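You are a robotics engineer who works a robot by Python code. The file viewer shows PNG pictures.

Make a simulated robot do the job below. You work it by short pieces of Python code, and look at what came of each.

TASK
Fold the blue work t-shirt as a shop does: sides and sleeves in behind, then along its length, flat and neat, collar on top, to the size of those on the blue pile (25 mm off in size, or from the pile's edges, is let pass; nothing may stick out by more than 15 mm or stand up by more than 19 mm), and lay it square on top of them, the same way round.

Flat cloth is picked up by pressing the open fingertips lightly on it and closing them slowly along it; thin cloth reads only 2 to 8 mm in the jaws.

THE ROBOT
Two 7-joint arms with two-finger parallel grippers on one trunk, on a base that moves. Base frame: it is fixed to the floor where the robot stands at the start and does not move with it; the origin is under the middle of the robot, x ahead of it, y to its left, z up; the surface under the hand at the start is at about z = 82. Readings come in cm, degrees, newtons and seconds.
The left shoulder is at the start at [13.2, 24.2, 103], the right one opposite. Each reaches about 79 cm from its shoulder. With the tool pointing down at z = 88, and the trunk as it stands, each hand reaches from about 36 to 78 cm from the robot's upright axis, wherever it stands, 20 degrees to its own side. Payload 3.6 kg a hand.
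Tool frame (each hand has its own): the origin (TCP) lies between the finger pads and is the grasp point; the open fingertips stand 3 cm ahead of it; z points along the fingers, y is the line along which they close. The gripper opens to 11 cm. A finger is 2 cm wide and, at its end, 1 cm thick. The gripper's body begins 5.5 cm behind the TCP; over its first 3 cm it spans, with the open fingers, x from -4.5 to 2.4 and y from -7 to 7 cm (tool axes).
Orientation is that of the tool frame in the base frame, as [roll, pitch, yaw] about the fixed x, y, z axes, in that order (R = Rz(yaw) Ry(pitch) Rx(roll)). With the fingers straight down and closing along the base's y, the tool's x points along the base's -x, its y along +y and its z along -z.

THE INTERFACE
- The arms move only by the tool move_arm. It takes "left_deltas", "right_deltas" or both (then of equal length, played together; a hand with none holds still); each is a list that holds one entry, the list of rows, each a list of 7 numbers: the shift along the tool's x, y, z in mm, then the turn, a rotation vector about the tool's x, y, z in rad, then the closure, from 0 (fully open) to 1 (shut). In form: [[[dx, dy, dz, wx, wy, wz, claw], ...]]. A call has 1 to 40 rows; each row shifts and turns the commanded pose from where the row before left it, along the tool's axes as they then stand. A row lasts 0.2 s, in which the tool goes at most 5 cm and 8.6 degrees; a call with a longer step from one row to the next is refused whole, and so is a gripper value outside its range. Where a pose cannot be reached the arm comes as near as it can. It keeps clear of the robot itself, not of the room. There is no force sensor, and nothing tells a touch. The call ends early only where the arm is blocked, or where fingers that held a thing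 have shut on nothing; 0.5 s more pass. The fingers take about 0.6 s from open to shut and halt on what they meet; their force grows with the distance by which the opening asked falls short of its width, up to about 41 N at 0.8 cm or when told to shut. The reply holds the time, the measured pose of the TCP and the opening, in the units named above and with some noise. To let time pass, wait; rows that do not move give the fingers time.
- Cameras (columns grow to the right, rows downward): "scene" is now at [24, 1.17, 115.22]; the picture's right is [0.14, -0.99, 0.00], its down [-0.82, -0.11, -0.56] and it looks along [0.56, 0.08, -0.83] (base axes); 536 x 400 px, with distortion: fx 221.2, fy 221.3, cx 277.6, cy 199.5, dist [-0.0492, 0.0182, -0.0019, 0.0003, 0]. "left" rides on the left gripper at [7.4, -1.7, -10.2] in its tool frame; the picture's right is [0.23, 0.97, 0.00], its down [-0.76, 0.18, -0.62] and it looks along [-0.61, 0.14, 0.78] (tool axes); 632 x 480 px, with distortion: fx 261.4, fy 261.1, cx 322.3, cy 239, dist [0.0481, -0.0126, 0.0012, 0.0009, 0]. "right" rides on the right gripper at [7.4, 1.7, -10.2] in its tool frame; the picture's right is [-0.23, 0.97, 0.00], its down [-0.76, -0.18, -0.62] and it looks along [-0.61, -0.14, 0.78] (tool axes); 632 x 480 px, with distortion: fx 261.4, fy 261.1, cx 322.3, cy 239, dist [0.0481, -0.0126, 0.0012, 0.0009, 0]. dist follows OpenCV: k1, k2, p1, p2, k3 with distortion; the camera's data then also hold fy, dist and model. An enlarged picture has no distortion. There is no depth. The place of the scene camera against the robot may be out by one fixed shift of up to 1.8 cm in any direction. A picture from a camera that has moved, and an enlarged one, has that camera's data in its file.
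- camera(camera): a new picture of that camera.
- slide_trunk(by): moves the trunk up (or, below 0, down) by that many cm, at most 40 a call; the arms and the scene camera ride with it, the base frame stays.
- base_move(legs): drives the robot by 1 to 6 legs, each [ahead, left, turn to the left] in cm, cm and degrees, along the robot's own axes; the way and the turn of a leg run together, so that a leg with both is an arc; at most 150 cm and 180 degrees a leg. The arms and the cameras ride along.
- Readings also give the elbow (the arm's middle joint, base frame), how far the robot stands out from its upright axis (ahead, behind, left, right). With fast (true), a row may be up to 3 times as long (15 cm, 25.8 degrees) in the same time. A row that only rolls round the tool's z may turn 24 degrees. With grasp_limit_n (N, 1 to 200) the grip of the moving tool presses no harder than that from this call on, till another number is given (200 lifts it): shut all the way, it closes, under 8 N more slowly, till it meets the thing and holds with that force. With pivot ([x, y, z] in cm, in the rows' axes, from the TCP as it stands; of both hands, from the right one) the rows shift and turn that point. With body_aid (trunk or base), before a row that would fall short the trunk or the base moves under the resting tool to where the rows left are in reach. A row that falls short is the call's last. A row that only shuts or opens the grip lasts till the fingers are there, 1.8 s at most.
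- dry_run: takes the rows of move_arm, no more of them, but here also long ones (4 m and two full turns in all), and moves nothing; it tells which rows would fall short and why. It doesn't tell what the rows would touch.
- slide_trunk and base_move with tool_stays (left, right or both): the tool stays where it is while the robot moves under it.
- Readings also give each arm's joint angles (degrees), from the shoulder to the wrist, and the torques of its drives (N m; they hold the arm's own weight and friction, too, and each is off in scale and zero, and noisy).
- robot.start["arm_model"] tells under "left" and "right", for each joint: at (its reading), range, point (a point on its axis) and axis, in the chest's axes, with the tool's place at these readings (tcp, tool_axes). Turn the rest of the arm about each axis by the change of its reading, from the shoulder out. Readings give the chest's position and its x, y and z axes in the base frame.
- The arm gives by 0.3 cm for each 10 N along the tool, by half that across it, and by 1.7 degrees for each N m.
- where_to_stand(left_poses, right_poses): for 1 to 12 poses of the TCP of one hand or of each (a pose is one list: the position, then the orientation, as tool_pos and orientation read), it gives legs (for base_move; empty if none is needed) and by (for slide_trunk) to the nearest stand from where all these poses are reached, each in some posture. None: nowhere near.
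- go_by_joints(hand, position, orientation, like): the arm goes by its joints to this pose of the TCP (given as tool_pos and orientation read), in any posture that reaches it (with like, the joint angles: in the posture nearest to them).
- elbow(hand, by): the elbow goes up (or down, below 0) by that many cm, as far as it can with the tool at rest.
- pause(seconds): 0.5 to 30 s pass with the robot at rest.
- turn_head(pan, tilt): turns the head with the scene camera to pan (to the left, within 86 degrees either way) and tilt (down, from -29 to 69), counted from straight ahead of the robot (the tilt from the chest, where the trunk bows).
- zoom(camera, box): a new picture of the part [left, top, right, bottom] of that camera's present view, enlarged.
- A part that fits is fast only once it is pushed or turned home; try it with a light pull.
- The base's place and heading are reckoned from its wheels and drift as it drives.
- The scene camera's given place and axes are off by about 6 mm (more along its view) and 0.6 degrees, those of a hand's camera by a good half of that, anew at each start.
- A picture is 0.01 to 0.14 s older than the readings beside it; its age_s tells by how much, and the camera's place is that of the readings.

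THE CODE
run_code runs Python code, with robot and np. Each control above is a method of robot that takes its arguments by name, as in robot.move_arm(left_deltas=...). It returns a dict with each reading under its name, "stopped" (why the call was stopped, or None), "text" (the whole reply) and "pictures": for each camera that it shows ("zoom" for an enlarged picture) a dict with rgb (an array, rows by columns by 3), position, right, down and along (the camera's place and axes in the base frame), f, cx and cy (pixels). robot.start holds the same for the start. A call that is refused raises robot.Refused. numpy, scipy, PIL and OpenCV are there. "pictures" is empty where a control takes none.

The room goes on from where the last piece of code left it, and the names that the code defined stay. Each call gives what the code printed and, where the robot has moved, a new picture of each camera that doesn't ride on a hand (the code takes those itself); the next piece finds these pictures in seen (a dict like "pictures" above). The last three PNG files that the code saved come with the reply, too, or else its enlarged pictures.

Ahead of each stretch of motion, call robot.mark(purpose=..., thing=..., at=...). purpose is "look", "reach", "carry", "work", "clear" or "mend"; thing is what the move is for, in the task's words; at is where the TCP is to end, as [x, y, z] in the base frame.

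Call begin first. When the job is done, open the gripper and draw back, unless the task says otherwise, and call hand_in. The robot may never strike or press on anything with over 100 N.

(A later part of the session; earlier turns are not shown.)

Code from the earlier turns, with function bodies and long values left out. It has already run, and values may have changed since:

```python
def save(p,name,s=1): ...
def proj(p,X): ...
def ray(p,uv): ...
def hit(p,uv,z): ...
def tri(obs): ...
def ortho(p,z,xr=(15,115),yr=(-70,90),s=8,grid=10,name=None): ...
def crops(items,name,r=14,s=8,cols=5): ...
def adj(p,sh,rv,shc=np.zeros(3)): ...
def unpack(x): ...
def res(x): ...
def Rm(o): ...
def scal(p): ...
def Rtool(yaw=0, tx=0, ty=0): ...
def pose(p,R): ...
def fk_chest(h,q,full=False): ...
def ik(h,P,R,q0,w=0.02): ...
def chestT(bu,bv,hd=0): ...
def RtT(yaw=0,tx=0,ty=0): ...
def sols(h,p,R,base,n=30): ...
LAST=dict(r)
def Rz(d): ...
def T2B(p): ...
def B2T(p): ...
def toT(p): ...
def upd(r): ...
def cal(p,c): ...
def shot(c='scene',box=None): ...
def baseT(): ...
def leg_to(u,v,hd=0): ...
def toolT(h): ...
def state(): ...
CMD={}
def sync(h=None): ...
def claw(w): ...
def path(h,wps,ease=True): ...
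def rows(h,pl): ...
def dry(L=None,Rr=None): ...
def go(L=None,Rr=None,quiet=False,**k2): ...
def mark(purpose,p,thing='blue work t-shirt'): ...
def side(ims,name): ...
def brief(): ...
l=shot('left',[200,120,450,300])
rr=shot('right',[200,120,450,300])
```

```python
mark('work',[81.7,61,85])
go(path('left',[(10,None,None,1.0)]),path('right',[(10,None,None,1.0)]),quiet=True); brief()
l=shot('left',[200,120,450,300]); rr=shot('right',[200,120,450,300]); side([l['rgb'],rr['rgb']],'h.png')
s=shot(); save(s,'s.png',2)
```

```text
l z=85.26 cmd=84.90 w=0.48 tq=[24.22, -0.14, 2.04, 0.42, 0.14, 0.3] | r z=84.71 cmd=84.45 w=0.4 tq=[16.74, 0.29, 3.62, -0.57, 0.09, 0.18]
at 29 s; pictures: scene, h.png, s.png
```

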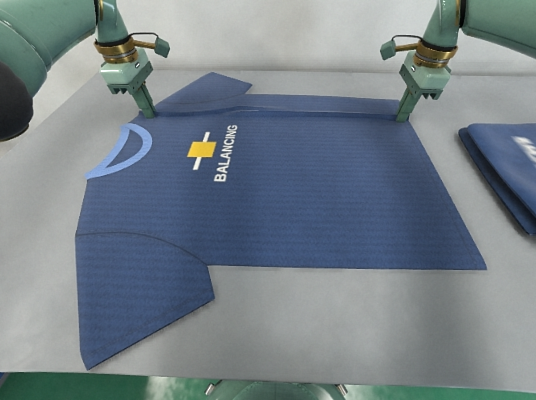

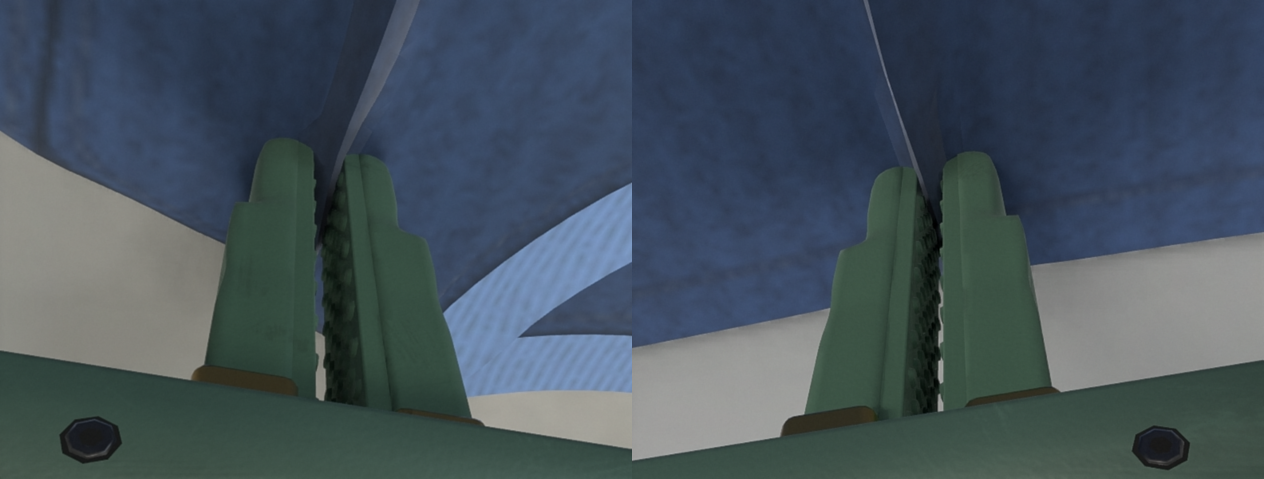

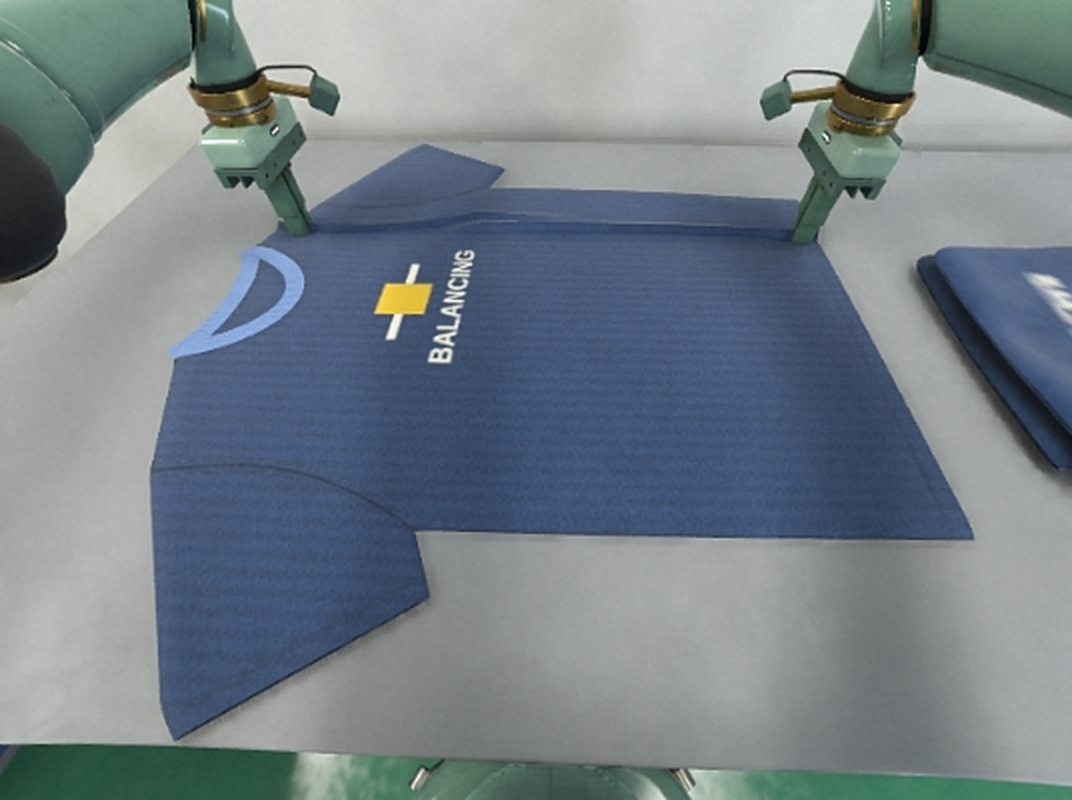

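```python
mark('work',[84,61,135])
L=path('left',[(9,[81.5,61.1,99],RtT(90,0,-20),None)]); Rr=path('right',[(9,[81.5,-1.6,98.6],RtT(-90,0,-20),None)])
dry(L,Rr); go(L,Rr)
l=shot('left'); rr=shot('right'); side([l['rgb'],rr['rgb']],'h.png')
s=shot(); save(s,'s.png',2)
```

```text
left_deltas 9 max step 20.1 2.2
right_deltas 9 max step 20.1 2.2
every row is in reach
left [81.54 61.03 99.17] z [ 0.35  0.   -0.94] x [ 0.   -1.   -0.01] w 0.46 q [120.4, 35.7, -84.1, 57.9, -129.3, 105.7, -103.1] tq [23.99, -0.65, 5.67, 0.55]
right [81.45 -1.57 98.71] z [ 0.34 -0.   -0.94] x [-0.  1. -0.] w 0.38 q [128.0, 38.6, -99.0, 66.8, -117.2, 98.5, -90.5] tq [17.17, -1.59, 6.39, -1.14]
base [ 9.61 27.31  2.  ] chest [ 21.11  27.41 103.6 ] [0.9228, -0.2231, -0.3141] trunk [-14.9, 61.4] stopped None t 31.2
left meas-cmd [ 0.04 -0.07  0.17] [ 0.3 -0.2 -0. ]
right meas-cmd [-0.05  0.03  0.11] [-0.1  0.2 -0. ]
at 32 s; pictures: scene, h.png, s.png
```

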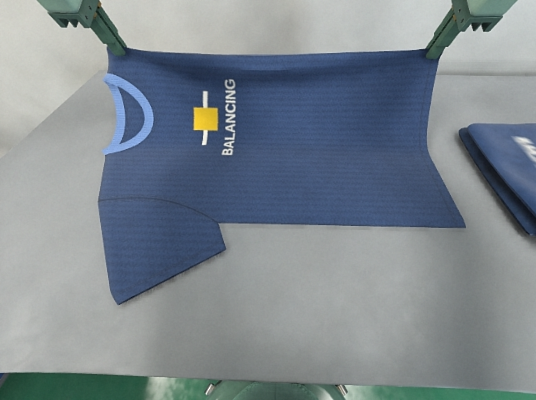

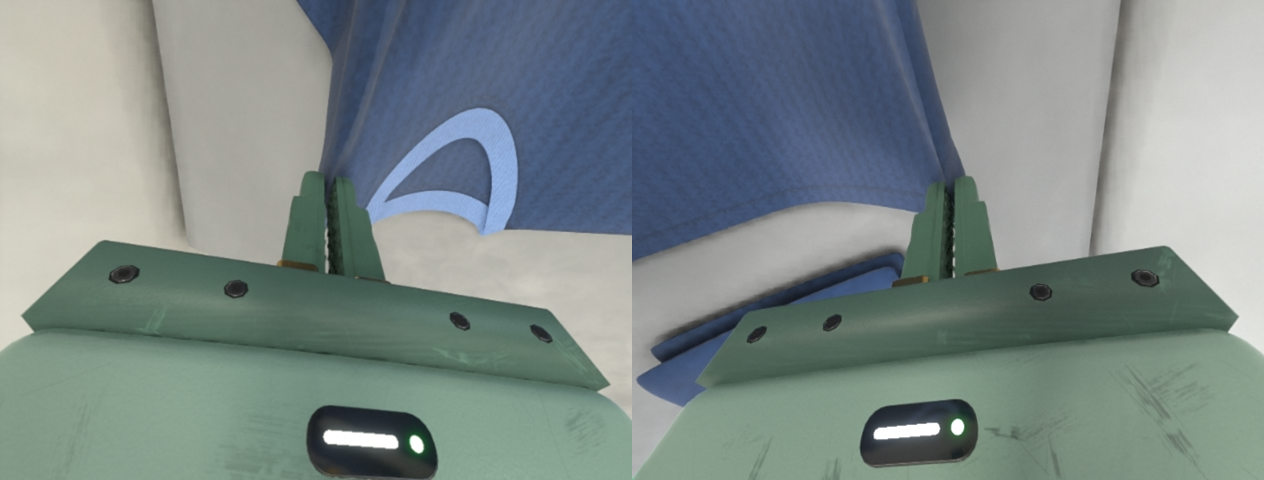

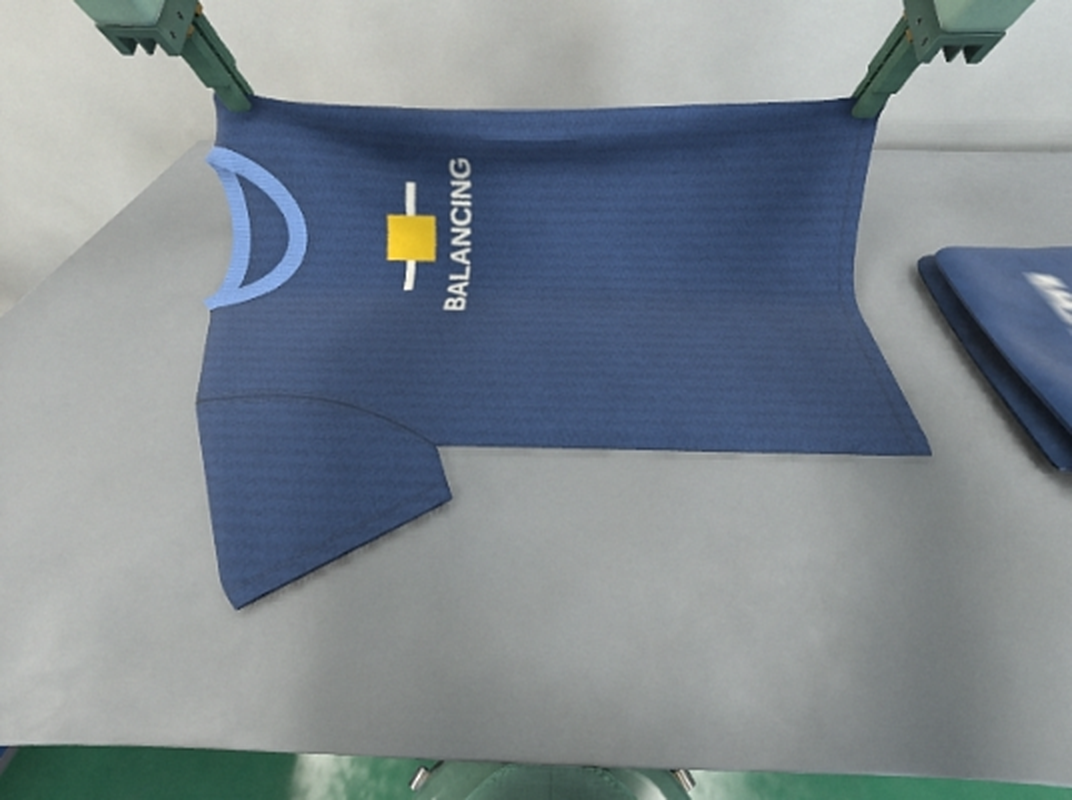

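```python
L=path('left',[(10,[83,61.1,118],RtT(90,0,-55),None),(11,[87.3,61.1,135.3],RtT(90,0,-85),None)])
Rr=path('right',[(10,[83,-1.6,117.6],RtT(-90,0,-55),None),(11,[87.3,-1.6,134.9],RtT(-90,0,-85),None)])
dry(L,Rr)
```

```text
left_deltas 21 max step 20.4 3.5
right_deltas 21 max step 20.4 3.5
every row is in reach
at 32 s; pictures: scene
```

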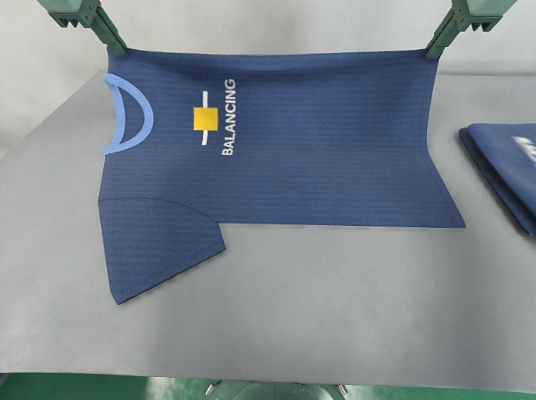

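```python
go(L,Rr)
l=shot('left'); rr=shot('right'); side([l['rgb'],rr['rgb']],'h.png')
s=shot(); save(s,'s.png',2)
```

```text
left [ 87.22  61.01 135.48] z [ 1.   -0.   -0.08] x [-0. -1.  0.] w 0.42 q [135.7, 26.5, -63.6, 42.4, -137.5, 59.2, -91.7] tq [24.21, -1.63, 3.69, 1.43]
right [ 87.3  -1.6 134.9] z [ 1.    0.   -0.09] x [-0.  1.  0.] w 0.36 q [141.2, 32.0, -80.5, 54.1, -135.8, 59.3, -75.6] tq [16.1, -1.99, 4.93, -0.29]
base [ 9.61 27.31  2.  ] chest [ 21.1   27.41 103.6 ] [0.9229, -0.2231, -0.314] trunk [-14.9, 61.4] stopped None t 37.3
left meas-cmd [-0.08 -0.09  0.18] [-0.  -0.2 -0.2]
right meas-cmd [-0. -0.  0.] [ 0.2  0.  -0. ]
at 38 s; pictures: scene, h.png, s.png
```

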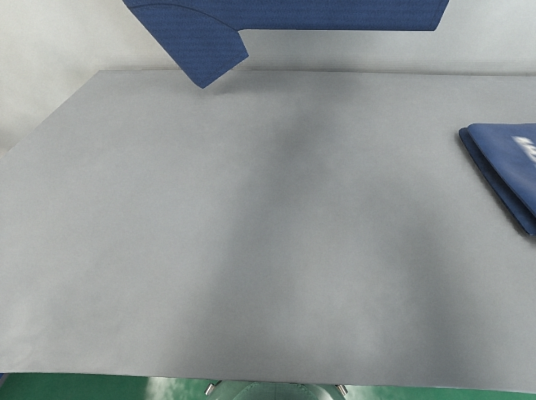

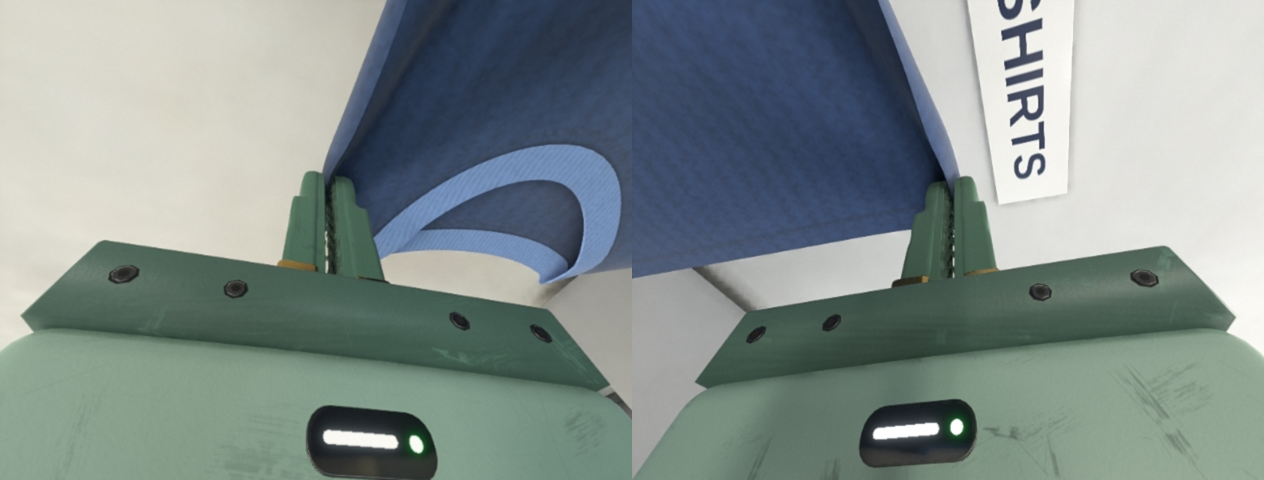

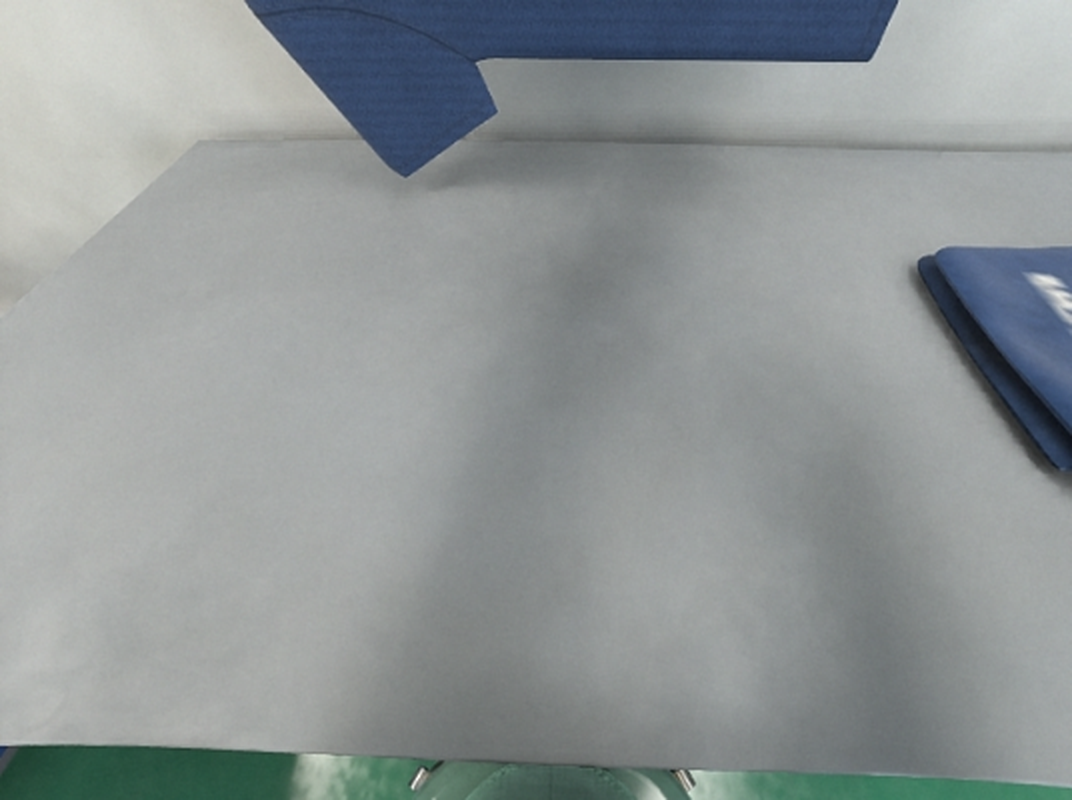

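```python
mark('work',[35.5,61,86])
L=path('left',[(5,[80.5,61.1,130],RtT(90,0,-80),None),(10,[64,61.1,113.3],RtT(90,0,-65),None)])
Rr=path('right',[(5,[80.5,-1.6,129.6],RtT(-90,0,-80),None),(10,[64,-1.6,112.9],RtT(-90,0,-65),None)])
dry(L,Rr); go(L,Rr)
l=shot('left'); rr=shot('right'); side([l['rgb'],rr['rgb']],'h.png')
s=shot(); save(s,'s.png',2)
```

```text
left_deltas 15 max step 27.3 1.5
right_deltas 15 max step 27.3 1.5
every row is in reach
left [ 63.92  61.06 113.44] z [ 0.91 -0.   -0.42] x [ 0. -1.  0.] w 0.42 q [125.2, 74.4, -67.4, 127.0, -140.9, 91.7, -65.4] tq [12.75, -3.11, 5.54, -1.77]
right [ 63.9   -1.58 112.9 ] z [ 0.91  0.   -0.42] x [-0.  1.  0.] w 0.36 q [143.5, 72.9, -86.3, 132.4, -142.8, 94.6, -55.7] tq [7.78, -4.13, 5.28, -2.49]
base [ 9.61 27.31  2.  ] chest [ 21.14  27.41 103.47] [0.9223, -0.2229, -0.3156] trunk [-14.9, 61.4] stopped None t 41.4
left meas-cmd [-0.08 -0.04  0.14] [-0.1 -0.2  0. ]
right meas-cmd [-0.1   0.02  0.  ] [ 0.1 -0.1  0.1]
at 42 s; pictures: scene, h.png, s.png
```

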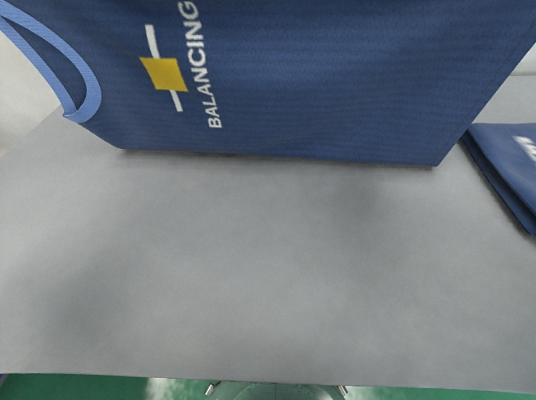

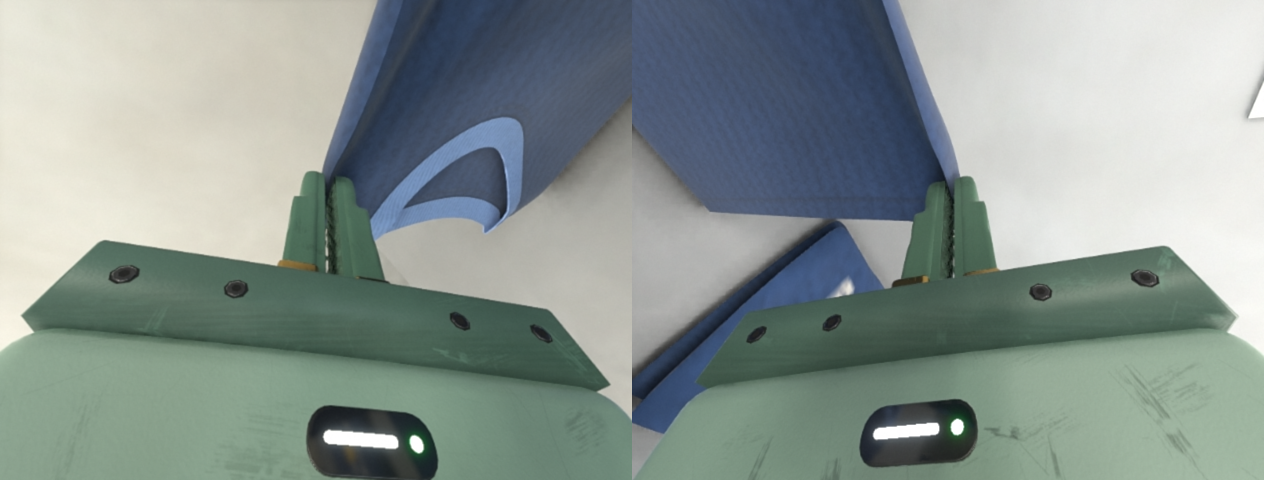

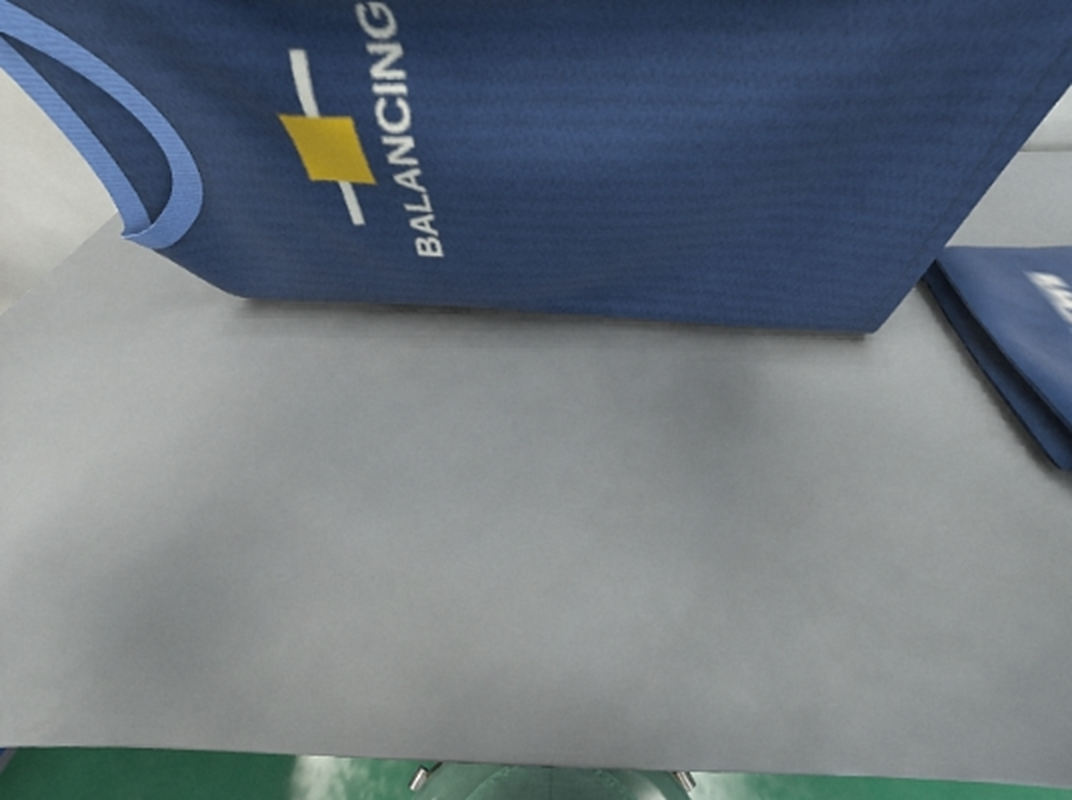

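```python
r=upd(robot.base_move(legs=[leg_to(-13,29.5)],tool_stays='both')); print(r['text'][-200:]); state()
for h in ('left','right'): print(h,toolT(h)[0]-CMD[h][0])
s=shot(); save(s,'s.png',2)
```

```text
-15.6]
stands out: [80.0, 31.0, 51.0, 51.0]
chest position: [6.06, 28.71, 103.56]
chest axes: [[0.9147, -0.2542, -0.3141], [0.2677, 0.9635, 0.0], [0.3027, -0.0841, 0.9494]]
head pan, tilt: [0.1, 54.0]
left [ 63.64  61.06 113.46] z [ 0.91 -0.   -0.42] x [-0.   -1.   -0.01] w 0.42 q [118.6, 44.8, -70.8, 77.9, -144.3, 73.4, -75.6] tq [23.05, -0.4, 6.49, 0.55]
right [ 63.77  -1.56 112.93] z [ 0.91 -0.   -0.42] x [ 0.  1. -0.] w 0.36 q [127.6, 44.6, -86.9, 78.1, -136.8, 65.6, -66.4] tq [16.4, -1.52, 6.57, -0.69]
base [-13.15  29.3   -0.3 ] chest [ -1.73  29.29 103.56] [0.9147, -0.2542, -0.3141] trunk [-14.9, 61.4] stopped None t 49.6
left [-0.36 -0.04  0.16]
right [-0.23  0.04  0.03]
at 50 s; pictures: scene, s.png
```

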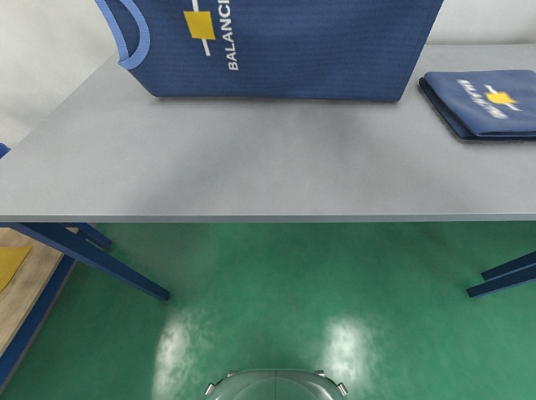

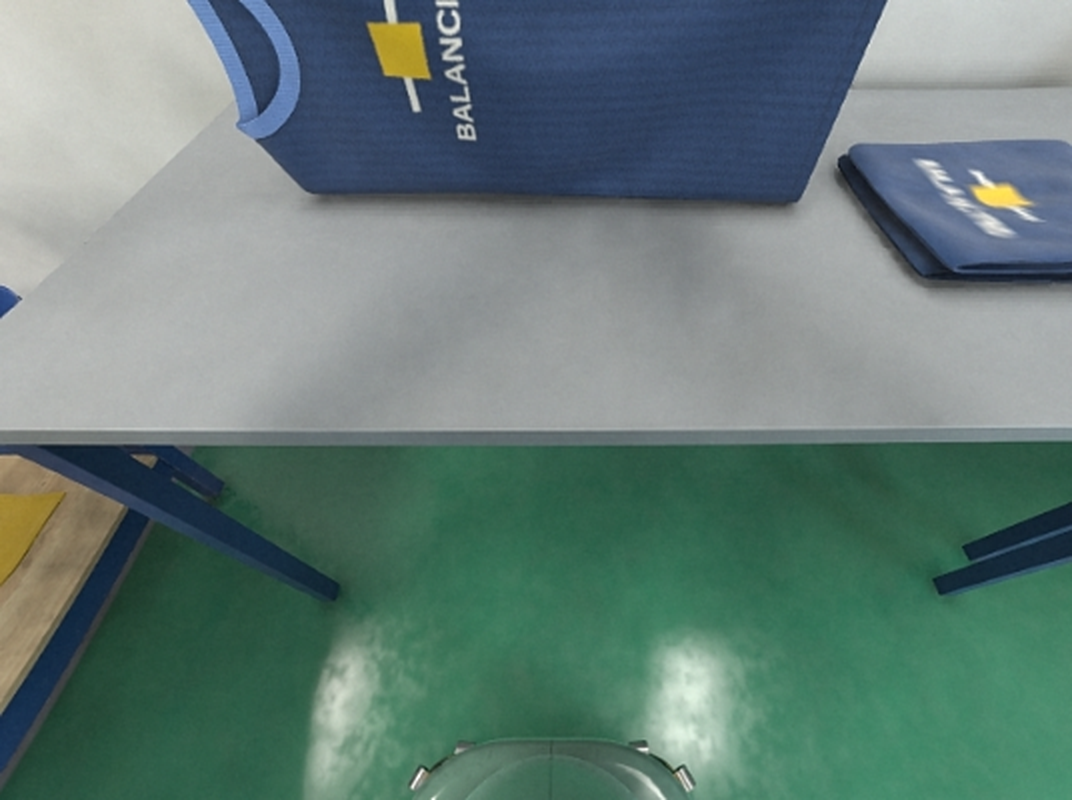

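```python
sync()
L=path('left',[(11,[45,61.1,96.5],RtT(90,0,-52),None),(7,[35.5,61.1,87.0],RtT(90,0,-42),None)])
Rr=path('right',[(11,[45,-1.6,96.1],RtT(-90,0,-52),None),(7,[35.5,-1.6,86.6],RtT(-90,0,-42),None)])
dry(L,Rr); go(L,Rr)
l=shot('left'); rr=shot('right'); side([l['rgb'],rr['rgb']],'h.png')
s=shot(); z=shot('scene',[90,30,450,240]); save(z,'s.png',2); ortho(s,82.3,xr=(25,110),yr=(-30,95),s=10,grid=5,name='o0.png')
```

```text
left_deltas 18 max step 25.0 1.4
right_deltas 18 max step 25.0 1.4
left hand would fall short: row 18 (row 18: joint 4 at its end (1 is at the shoulder); short by 0.5 cm and 0.0 degrees; the last pose is in reach with the trunk moved by 5.0 cm; with body_aid the robot looks for a place from which the rows are in reach)
right hand would fall short: row 18 (row 18: joint 4 at its end (1 is at the shoulder); short by 0.9 cm and 1.0 degrees; the last pose is in reach with the trunk moved by 5.0 cm; with body_aid the robot looks for a place from which the rows are in reach)
left [35.99 61.16 87.27] z [ 0.67 -0.   -0.74] x [-0. -1.  0.] w 0.4 q [93.5, 85.4, -79.0, 143.9, -155.0, 80.8, -46.5] tq [10.03, 2.99, 5.71, 0.2]
right [36.15 -1.63 87.19] z [ 0.68 -0.   -0.74] x [0. 1. 0.] w 0.36 q [110.4, 82.3, -96.7, 143.9, -156.4, 81.6, -43.0] tq [7.16, 0.44, 5.83, -0.02]
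base [-13.14  29.3   -0.3 ] chest [ -1.72  29.29 103.56] [0.9147, -0.2542, -0.3142] trunk [-14.9, 61.4] stopped None t 54.4
left meas-cmd [0.49 0.06 0.27] [-0.1 -0.4 -0.1]
right meas-cmd [ 0.65 -0.03  0.59] [ 0.1 -0.5 -0.2]
at 55 s; pictures: scene, h.png, s.png, o0.png
```

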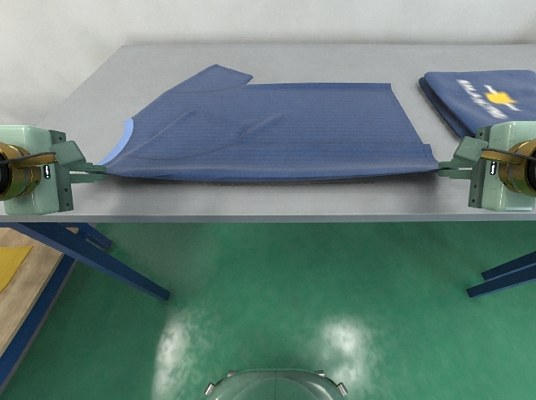

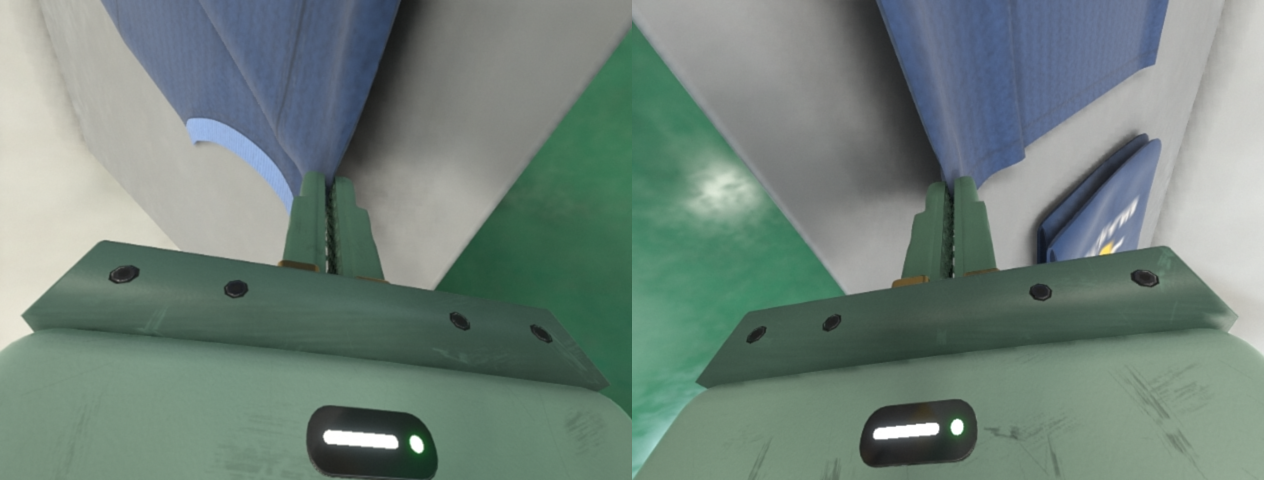

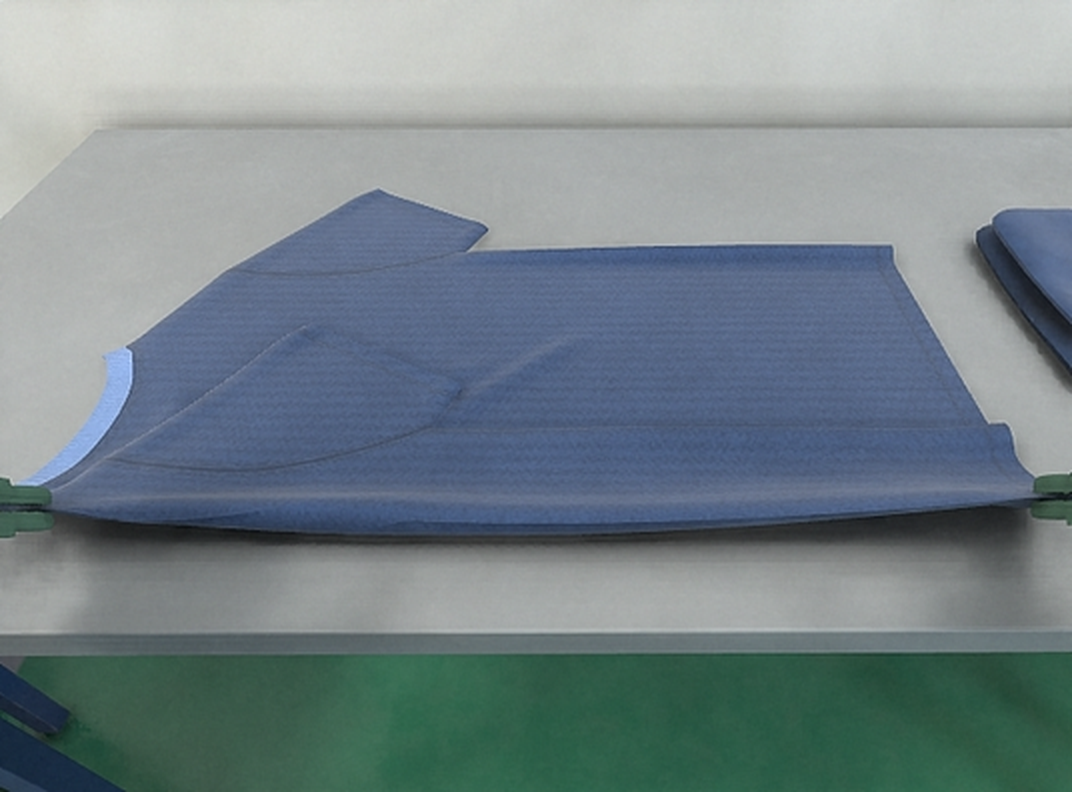

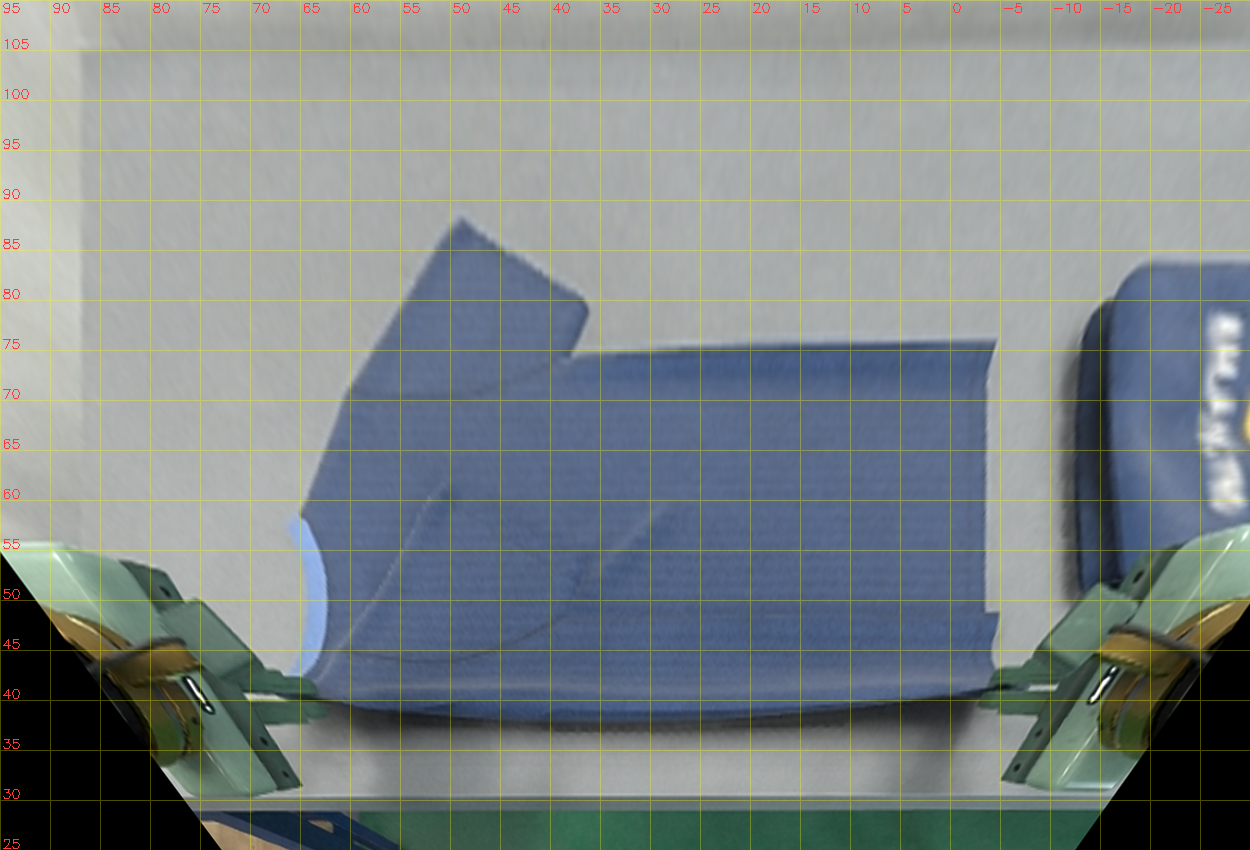

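```python
sync()
L=path('left',[(4,[35.8,61.2,86.1],RtT(90,0,-38),None)]); Rr=path('right',[(4,[35.8,-1.7,85.8],RtT(-90,0,-38),None)])
def ok(L=None,Rr=None):
    kw={}
    if L: kw['left_deltas']=[rows('left',L)]
    if Rr: kw['right_deltas']=[rows('right',Rr)]
    t=robot.dry_run(**kw)['text']
    if 'every row is in reach' not in t: print(t); return False
    return True
assert ok(L,Rr)
go(L,Rr,quiet=True); brief()
mark('clear',[37,67,92])
L=path('left',[(3,None,None,claw(2.0)),(4,[35.8,66.2,86.6],None,None),(4,[38,69,94],RtT(90,0,-30),claw(3))])
Rr=path('right',[(3,None,None,claw(2.0)),(4,[35.8,-6.7,86.3],None,None),(4,[38,-9,94],RtT(-90,0,-30),claw(3))])
assert ok(L,Rr)
go(L,Rr)
l=shot('left'); rr=shot('right'); side([l['rgb'],rr['rgb']],'h.png')
s=shot(); z=shot('scene',[90,30,450,240]); save(z,'s.png',2); ortho(z,82.3,xr=(25,100),yr=(-20,80),s=12,grid=5,name='o0.png')
```

```text
l z=86.14 cmd=86.10 w=0.4 tq=[10.49, 3.04, 5.72, 0.42, -0.27, -0.02] | r z=85.82 cmd=85.80 w=0.36 tq=[6.57, 1.04, 5.79, 0.24, -0.42, -0.15]
left [38.09 69.03 93.9 ] z [ 0.5   0.   -0.87] x [ 0. -1.  0.] w 3.04 q [100.5, 86.6, -66.7, 124.5, -128.9, 95.0, -79.8] tq [10.35, 1.49, 6.42, -0.26]
right [38.04 -9.05 93.9 ] z [ 0.5   0.   -0.87] x [-0.  1.  0.] w 3.02 q [117.3, 84.6, -84.2, 125.7, -128.6, 94.1, -76.6] tq [6.98, -0.59, 6.41, -0.61]
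base [-13.14  29.3   -0.3 ] chest [ -1.72  29.29 103.56] [0.9147, -0.2542, -0.3142] trunk [-14.9, 61.4] stopped None t 59.7
left meas-cmd [ 0.09  0.03 -0.1 ] [ 0.  -0.1  0.2]
right meas-cmd [ 0.04 -0.05 -0.1 ] [ 0.1 -0.1  0.2]
at 60 s; pictures: scene, h.png, s.png, o0.png
```

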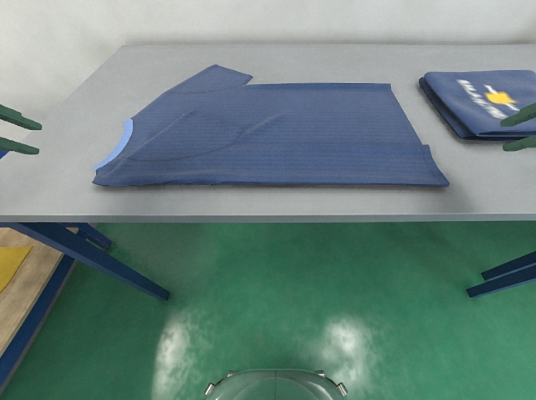

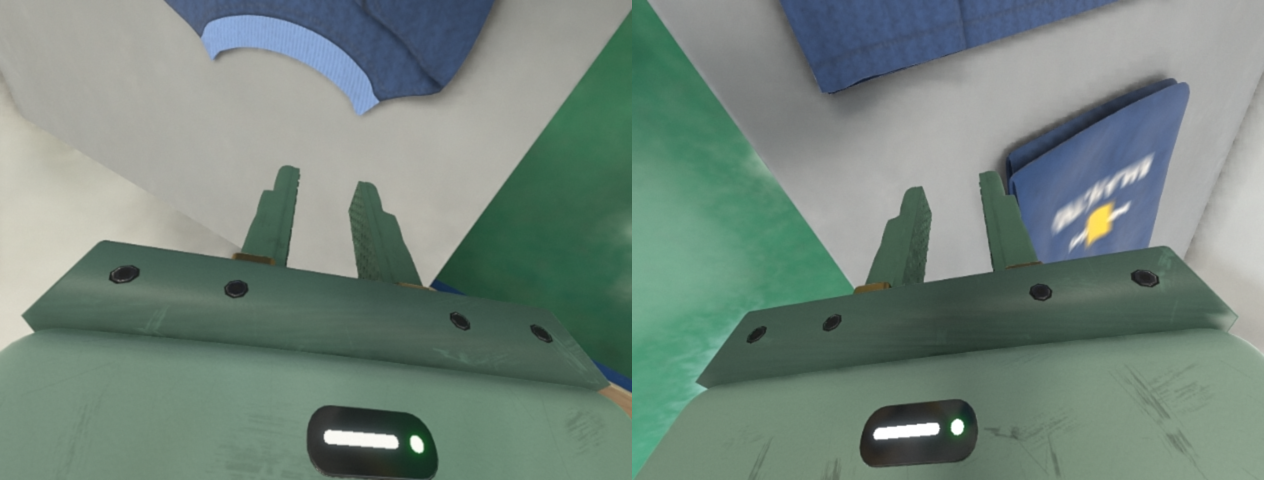

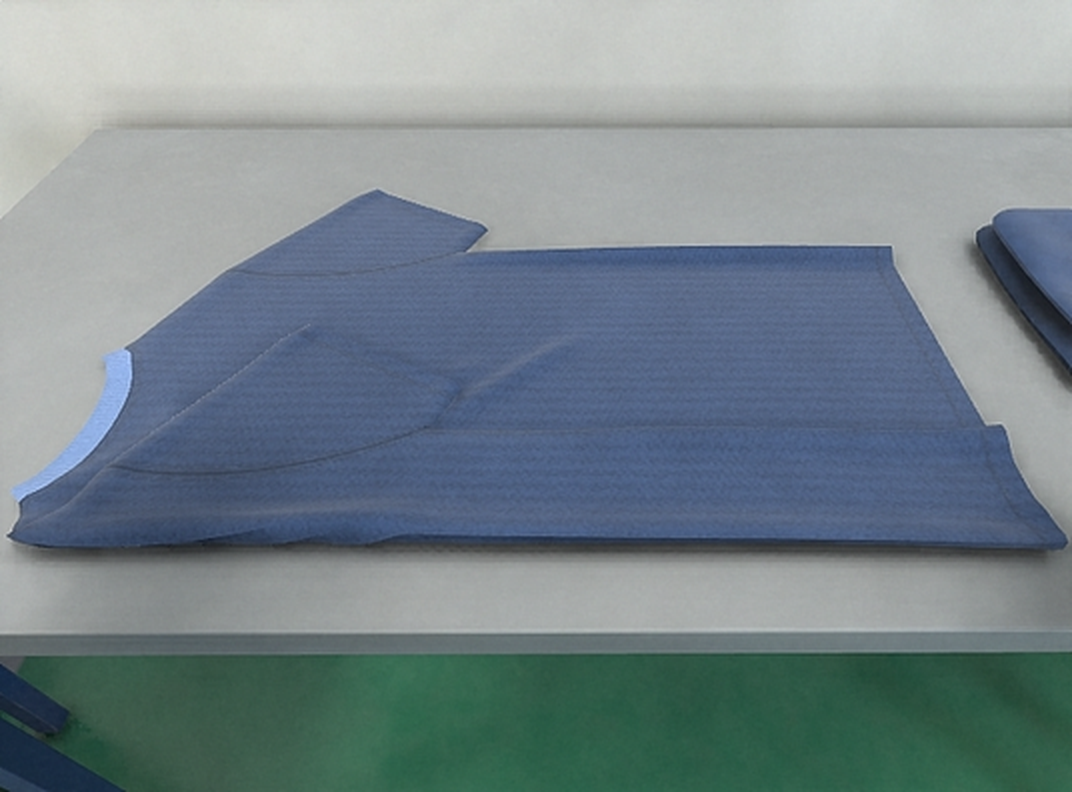

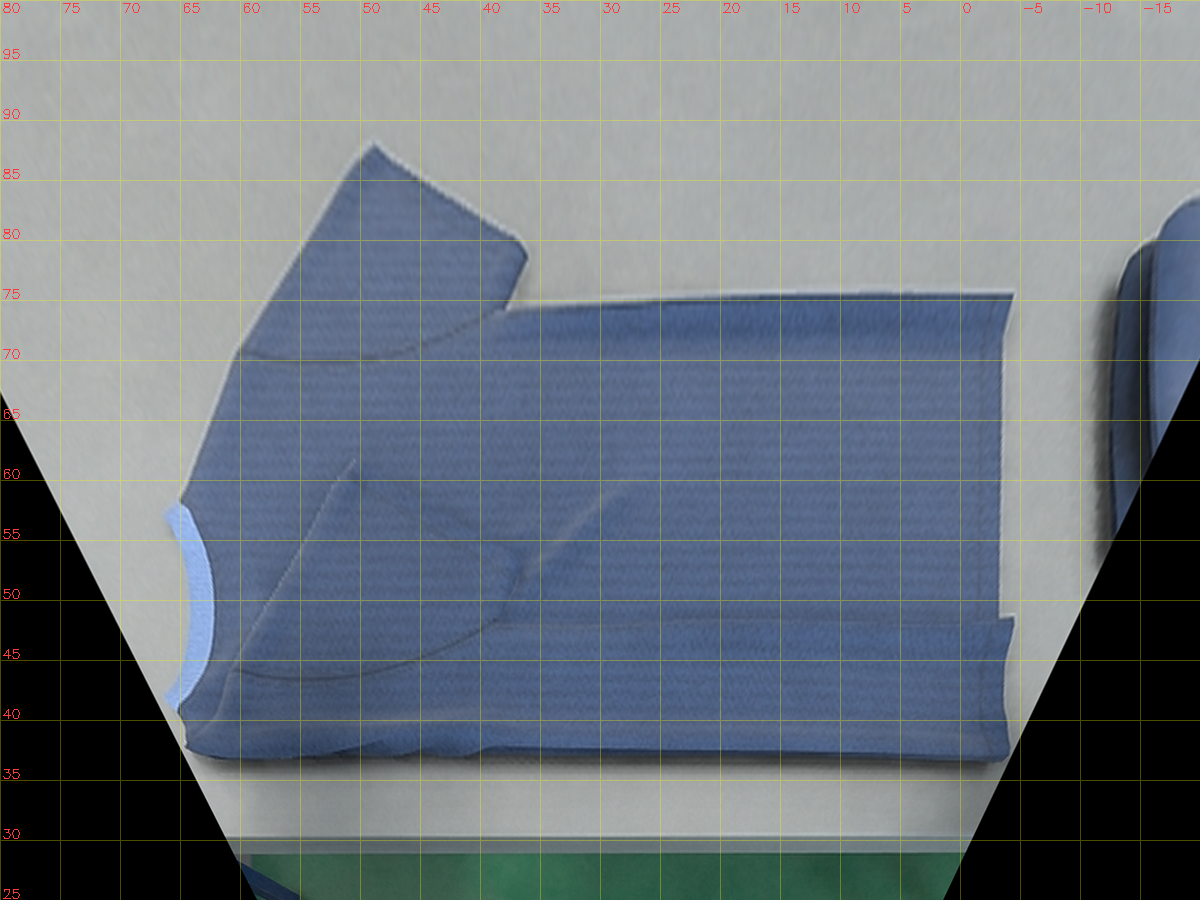

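```python
mark('reach',[85,47,85])
r=upd(robot.base_move(legs=[leg_to(8.3,26,-9)])); state(); sync()
s=shot(); save(s,'s.png',2); ortho(s,82.3,xr=(25,100),yr=(-20,80),s=12,grid=5,name='o0.png')
l=shot('left'); rr=shot('right'); side([l['rgb'],rr['rgb']],'h.png')
```

```text
left [65.26 57.38 93.93] z [ 0.5  -0.07 -0.87] x [-0.15 -0.99  0.  ] w 3.04 q [100.5, 86.6, -66.7, 124.6, -128.9, 95.0, -79.8] tq [10.1, 2.22, 6.52, -0.2]
right [ 53.35 -19.73  93.94] z [ 0.5  -0.07 -0.87] x [0.15 0.99 0.  ] w 3.02 q [117.3, 84.5, -84.1, 125.7, -128.6, 94.2, -76.6] tq [7.18, -0.99, 6.15, -0.38]
base [ 8.64 25.68 -8.8 ] chest [ 19.86  24.17 103.57] [0.8651, -0.3909, -0.3143] trunk [-14.9, 61.4] stopped None t 63.2
at 63 s; pictures: scene, s.png, o0.png, h.png
```

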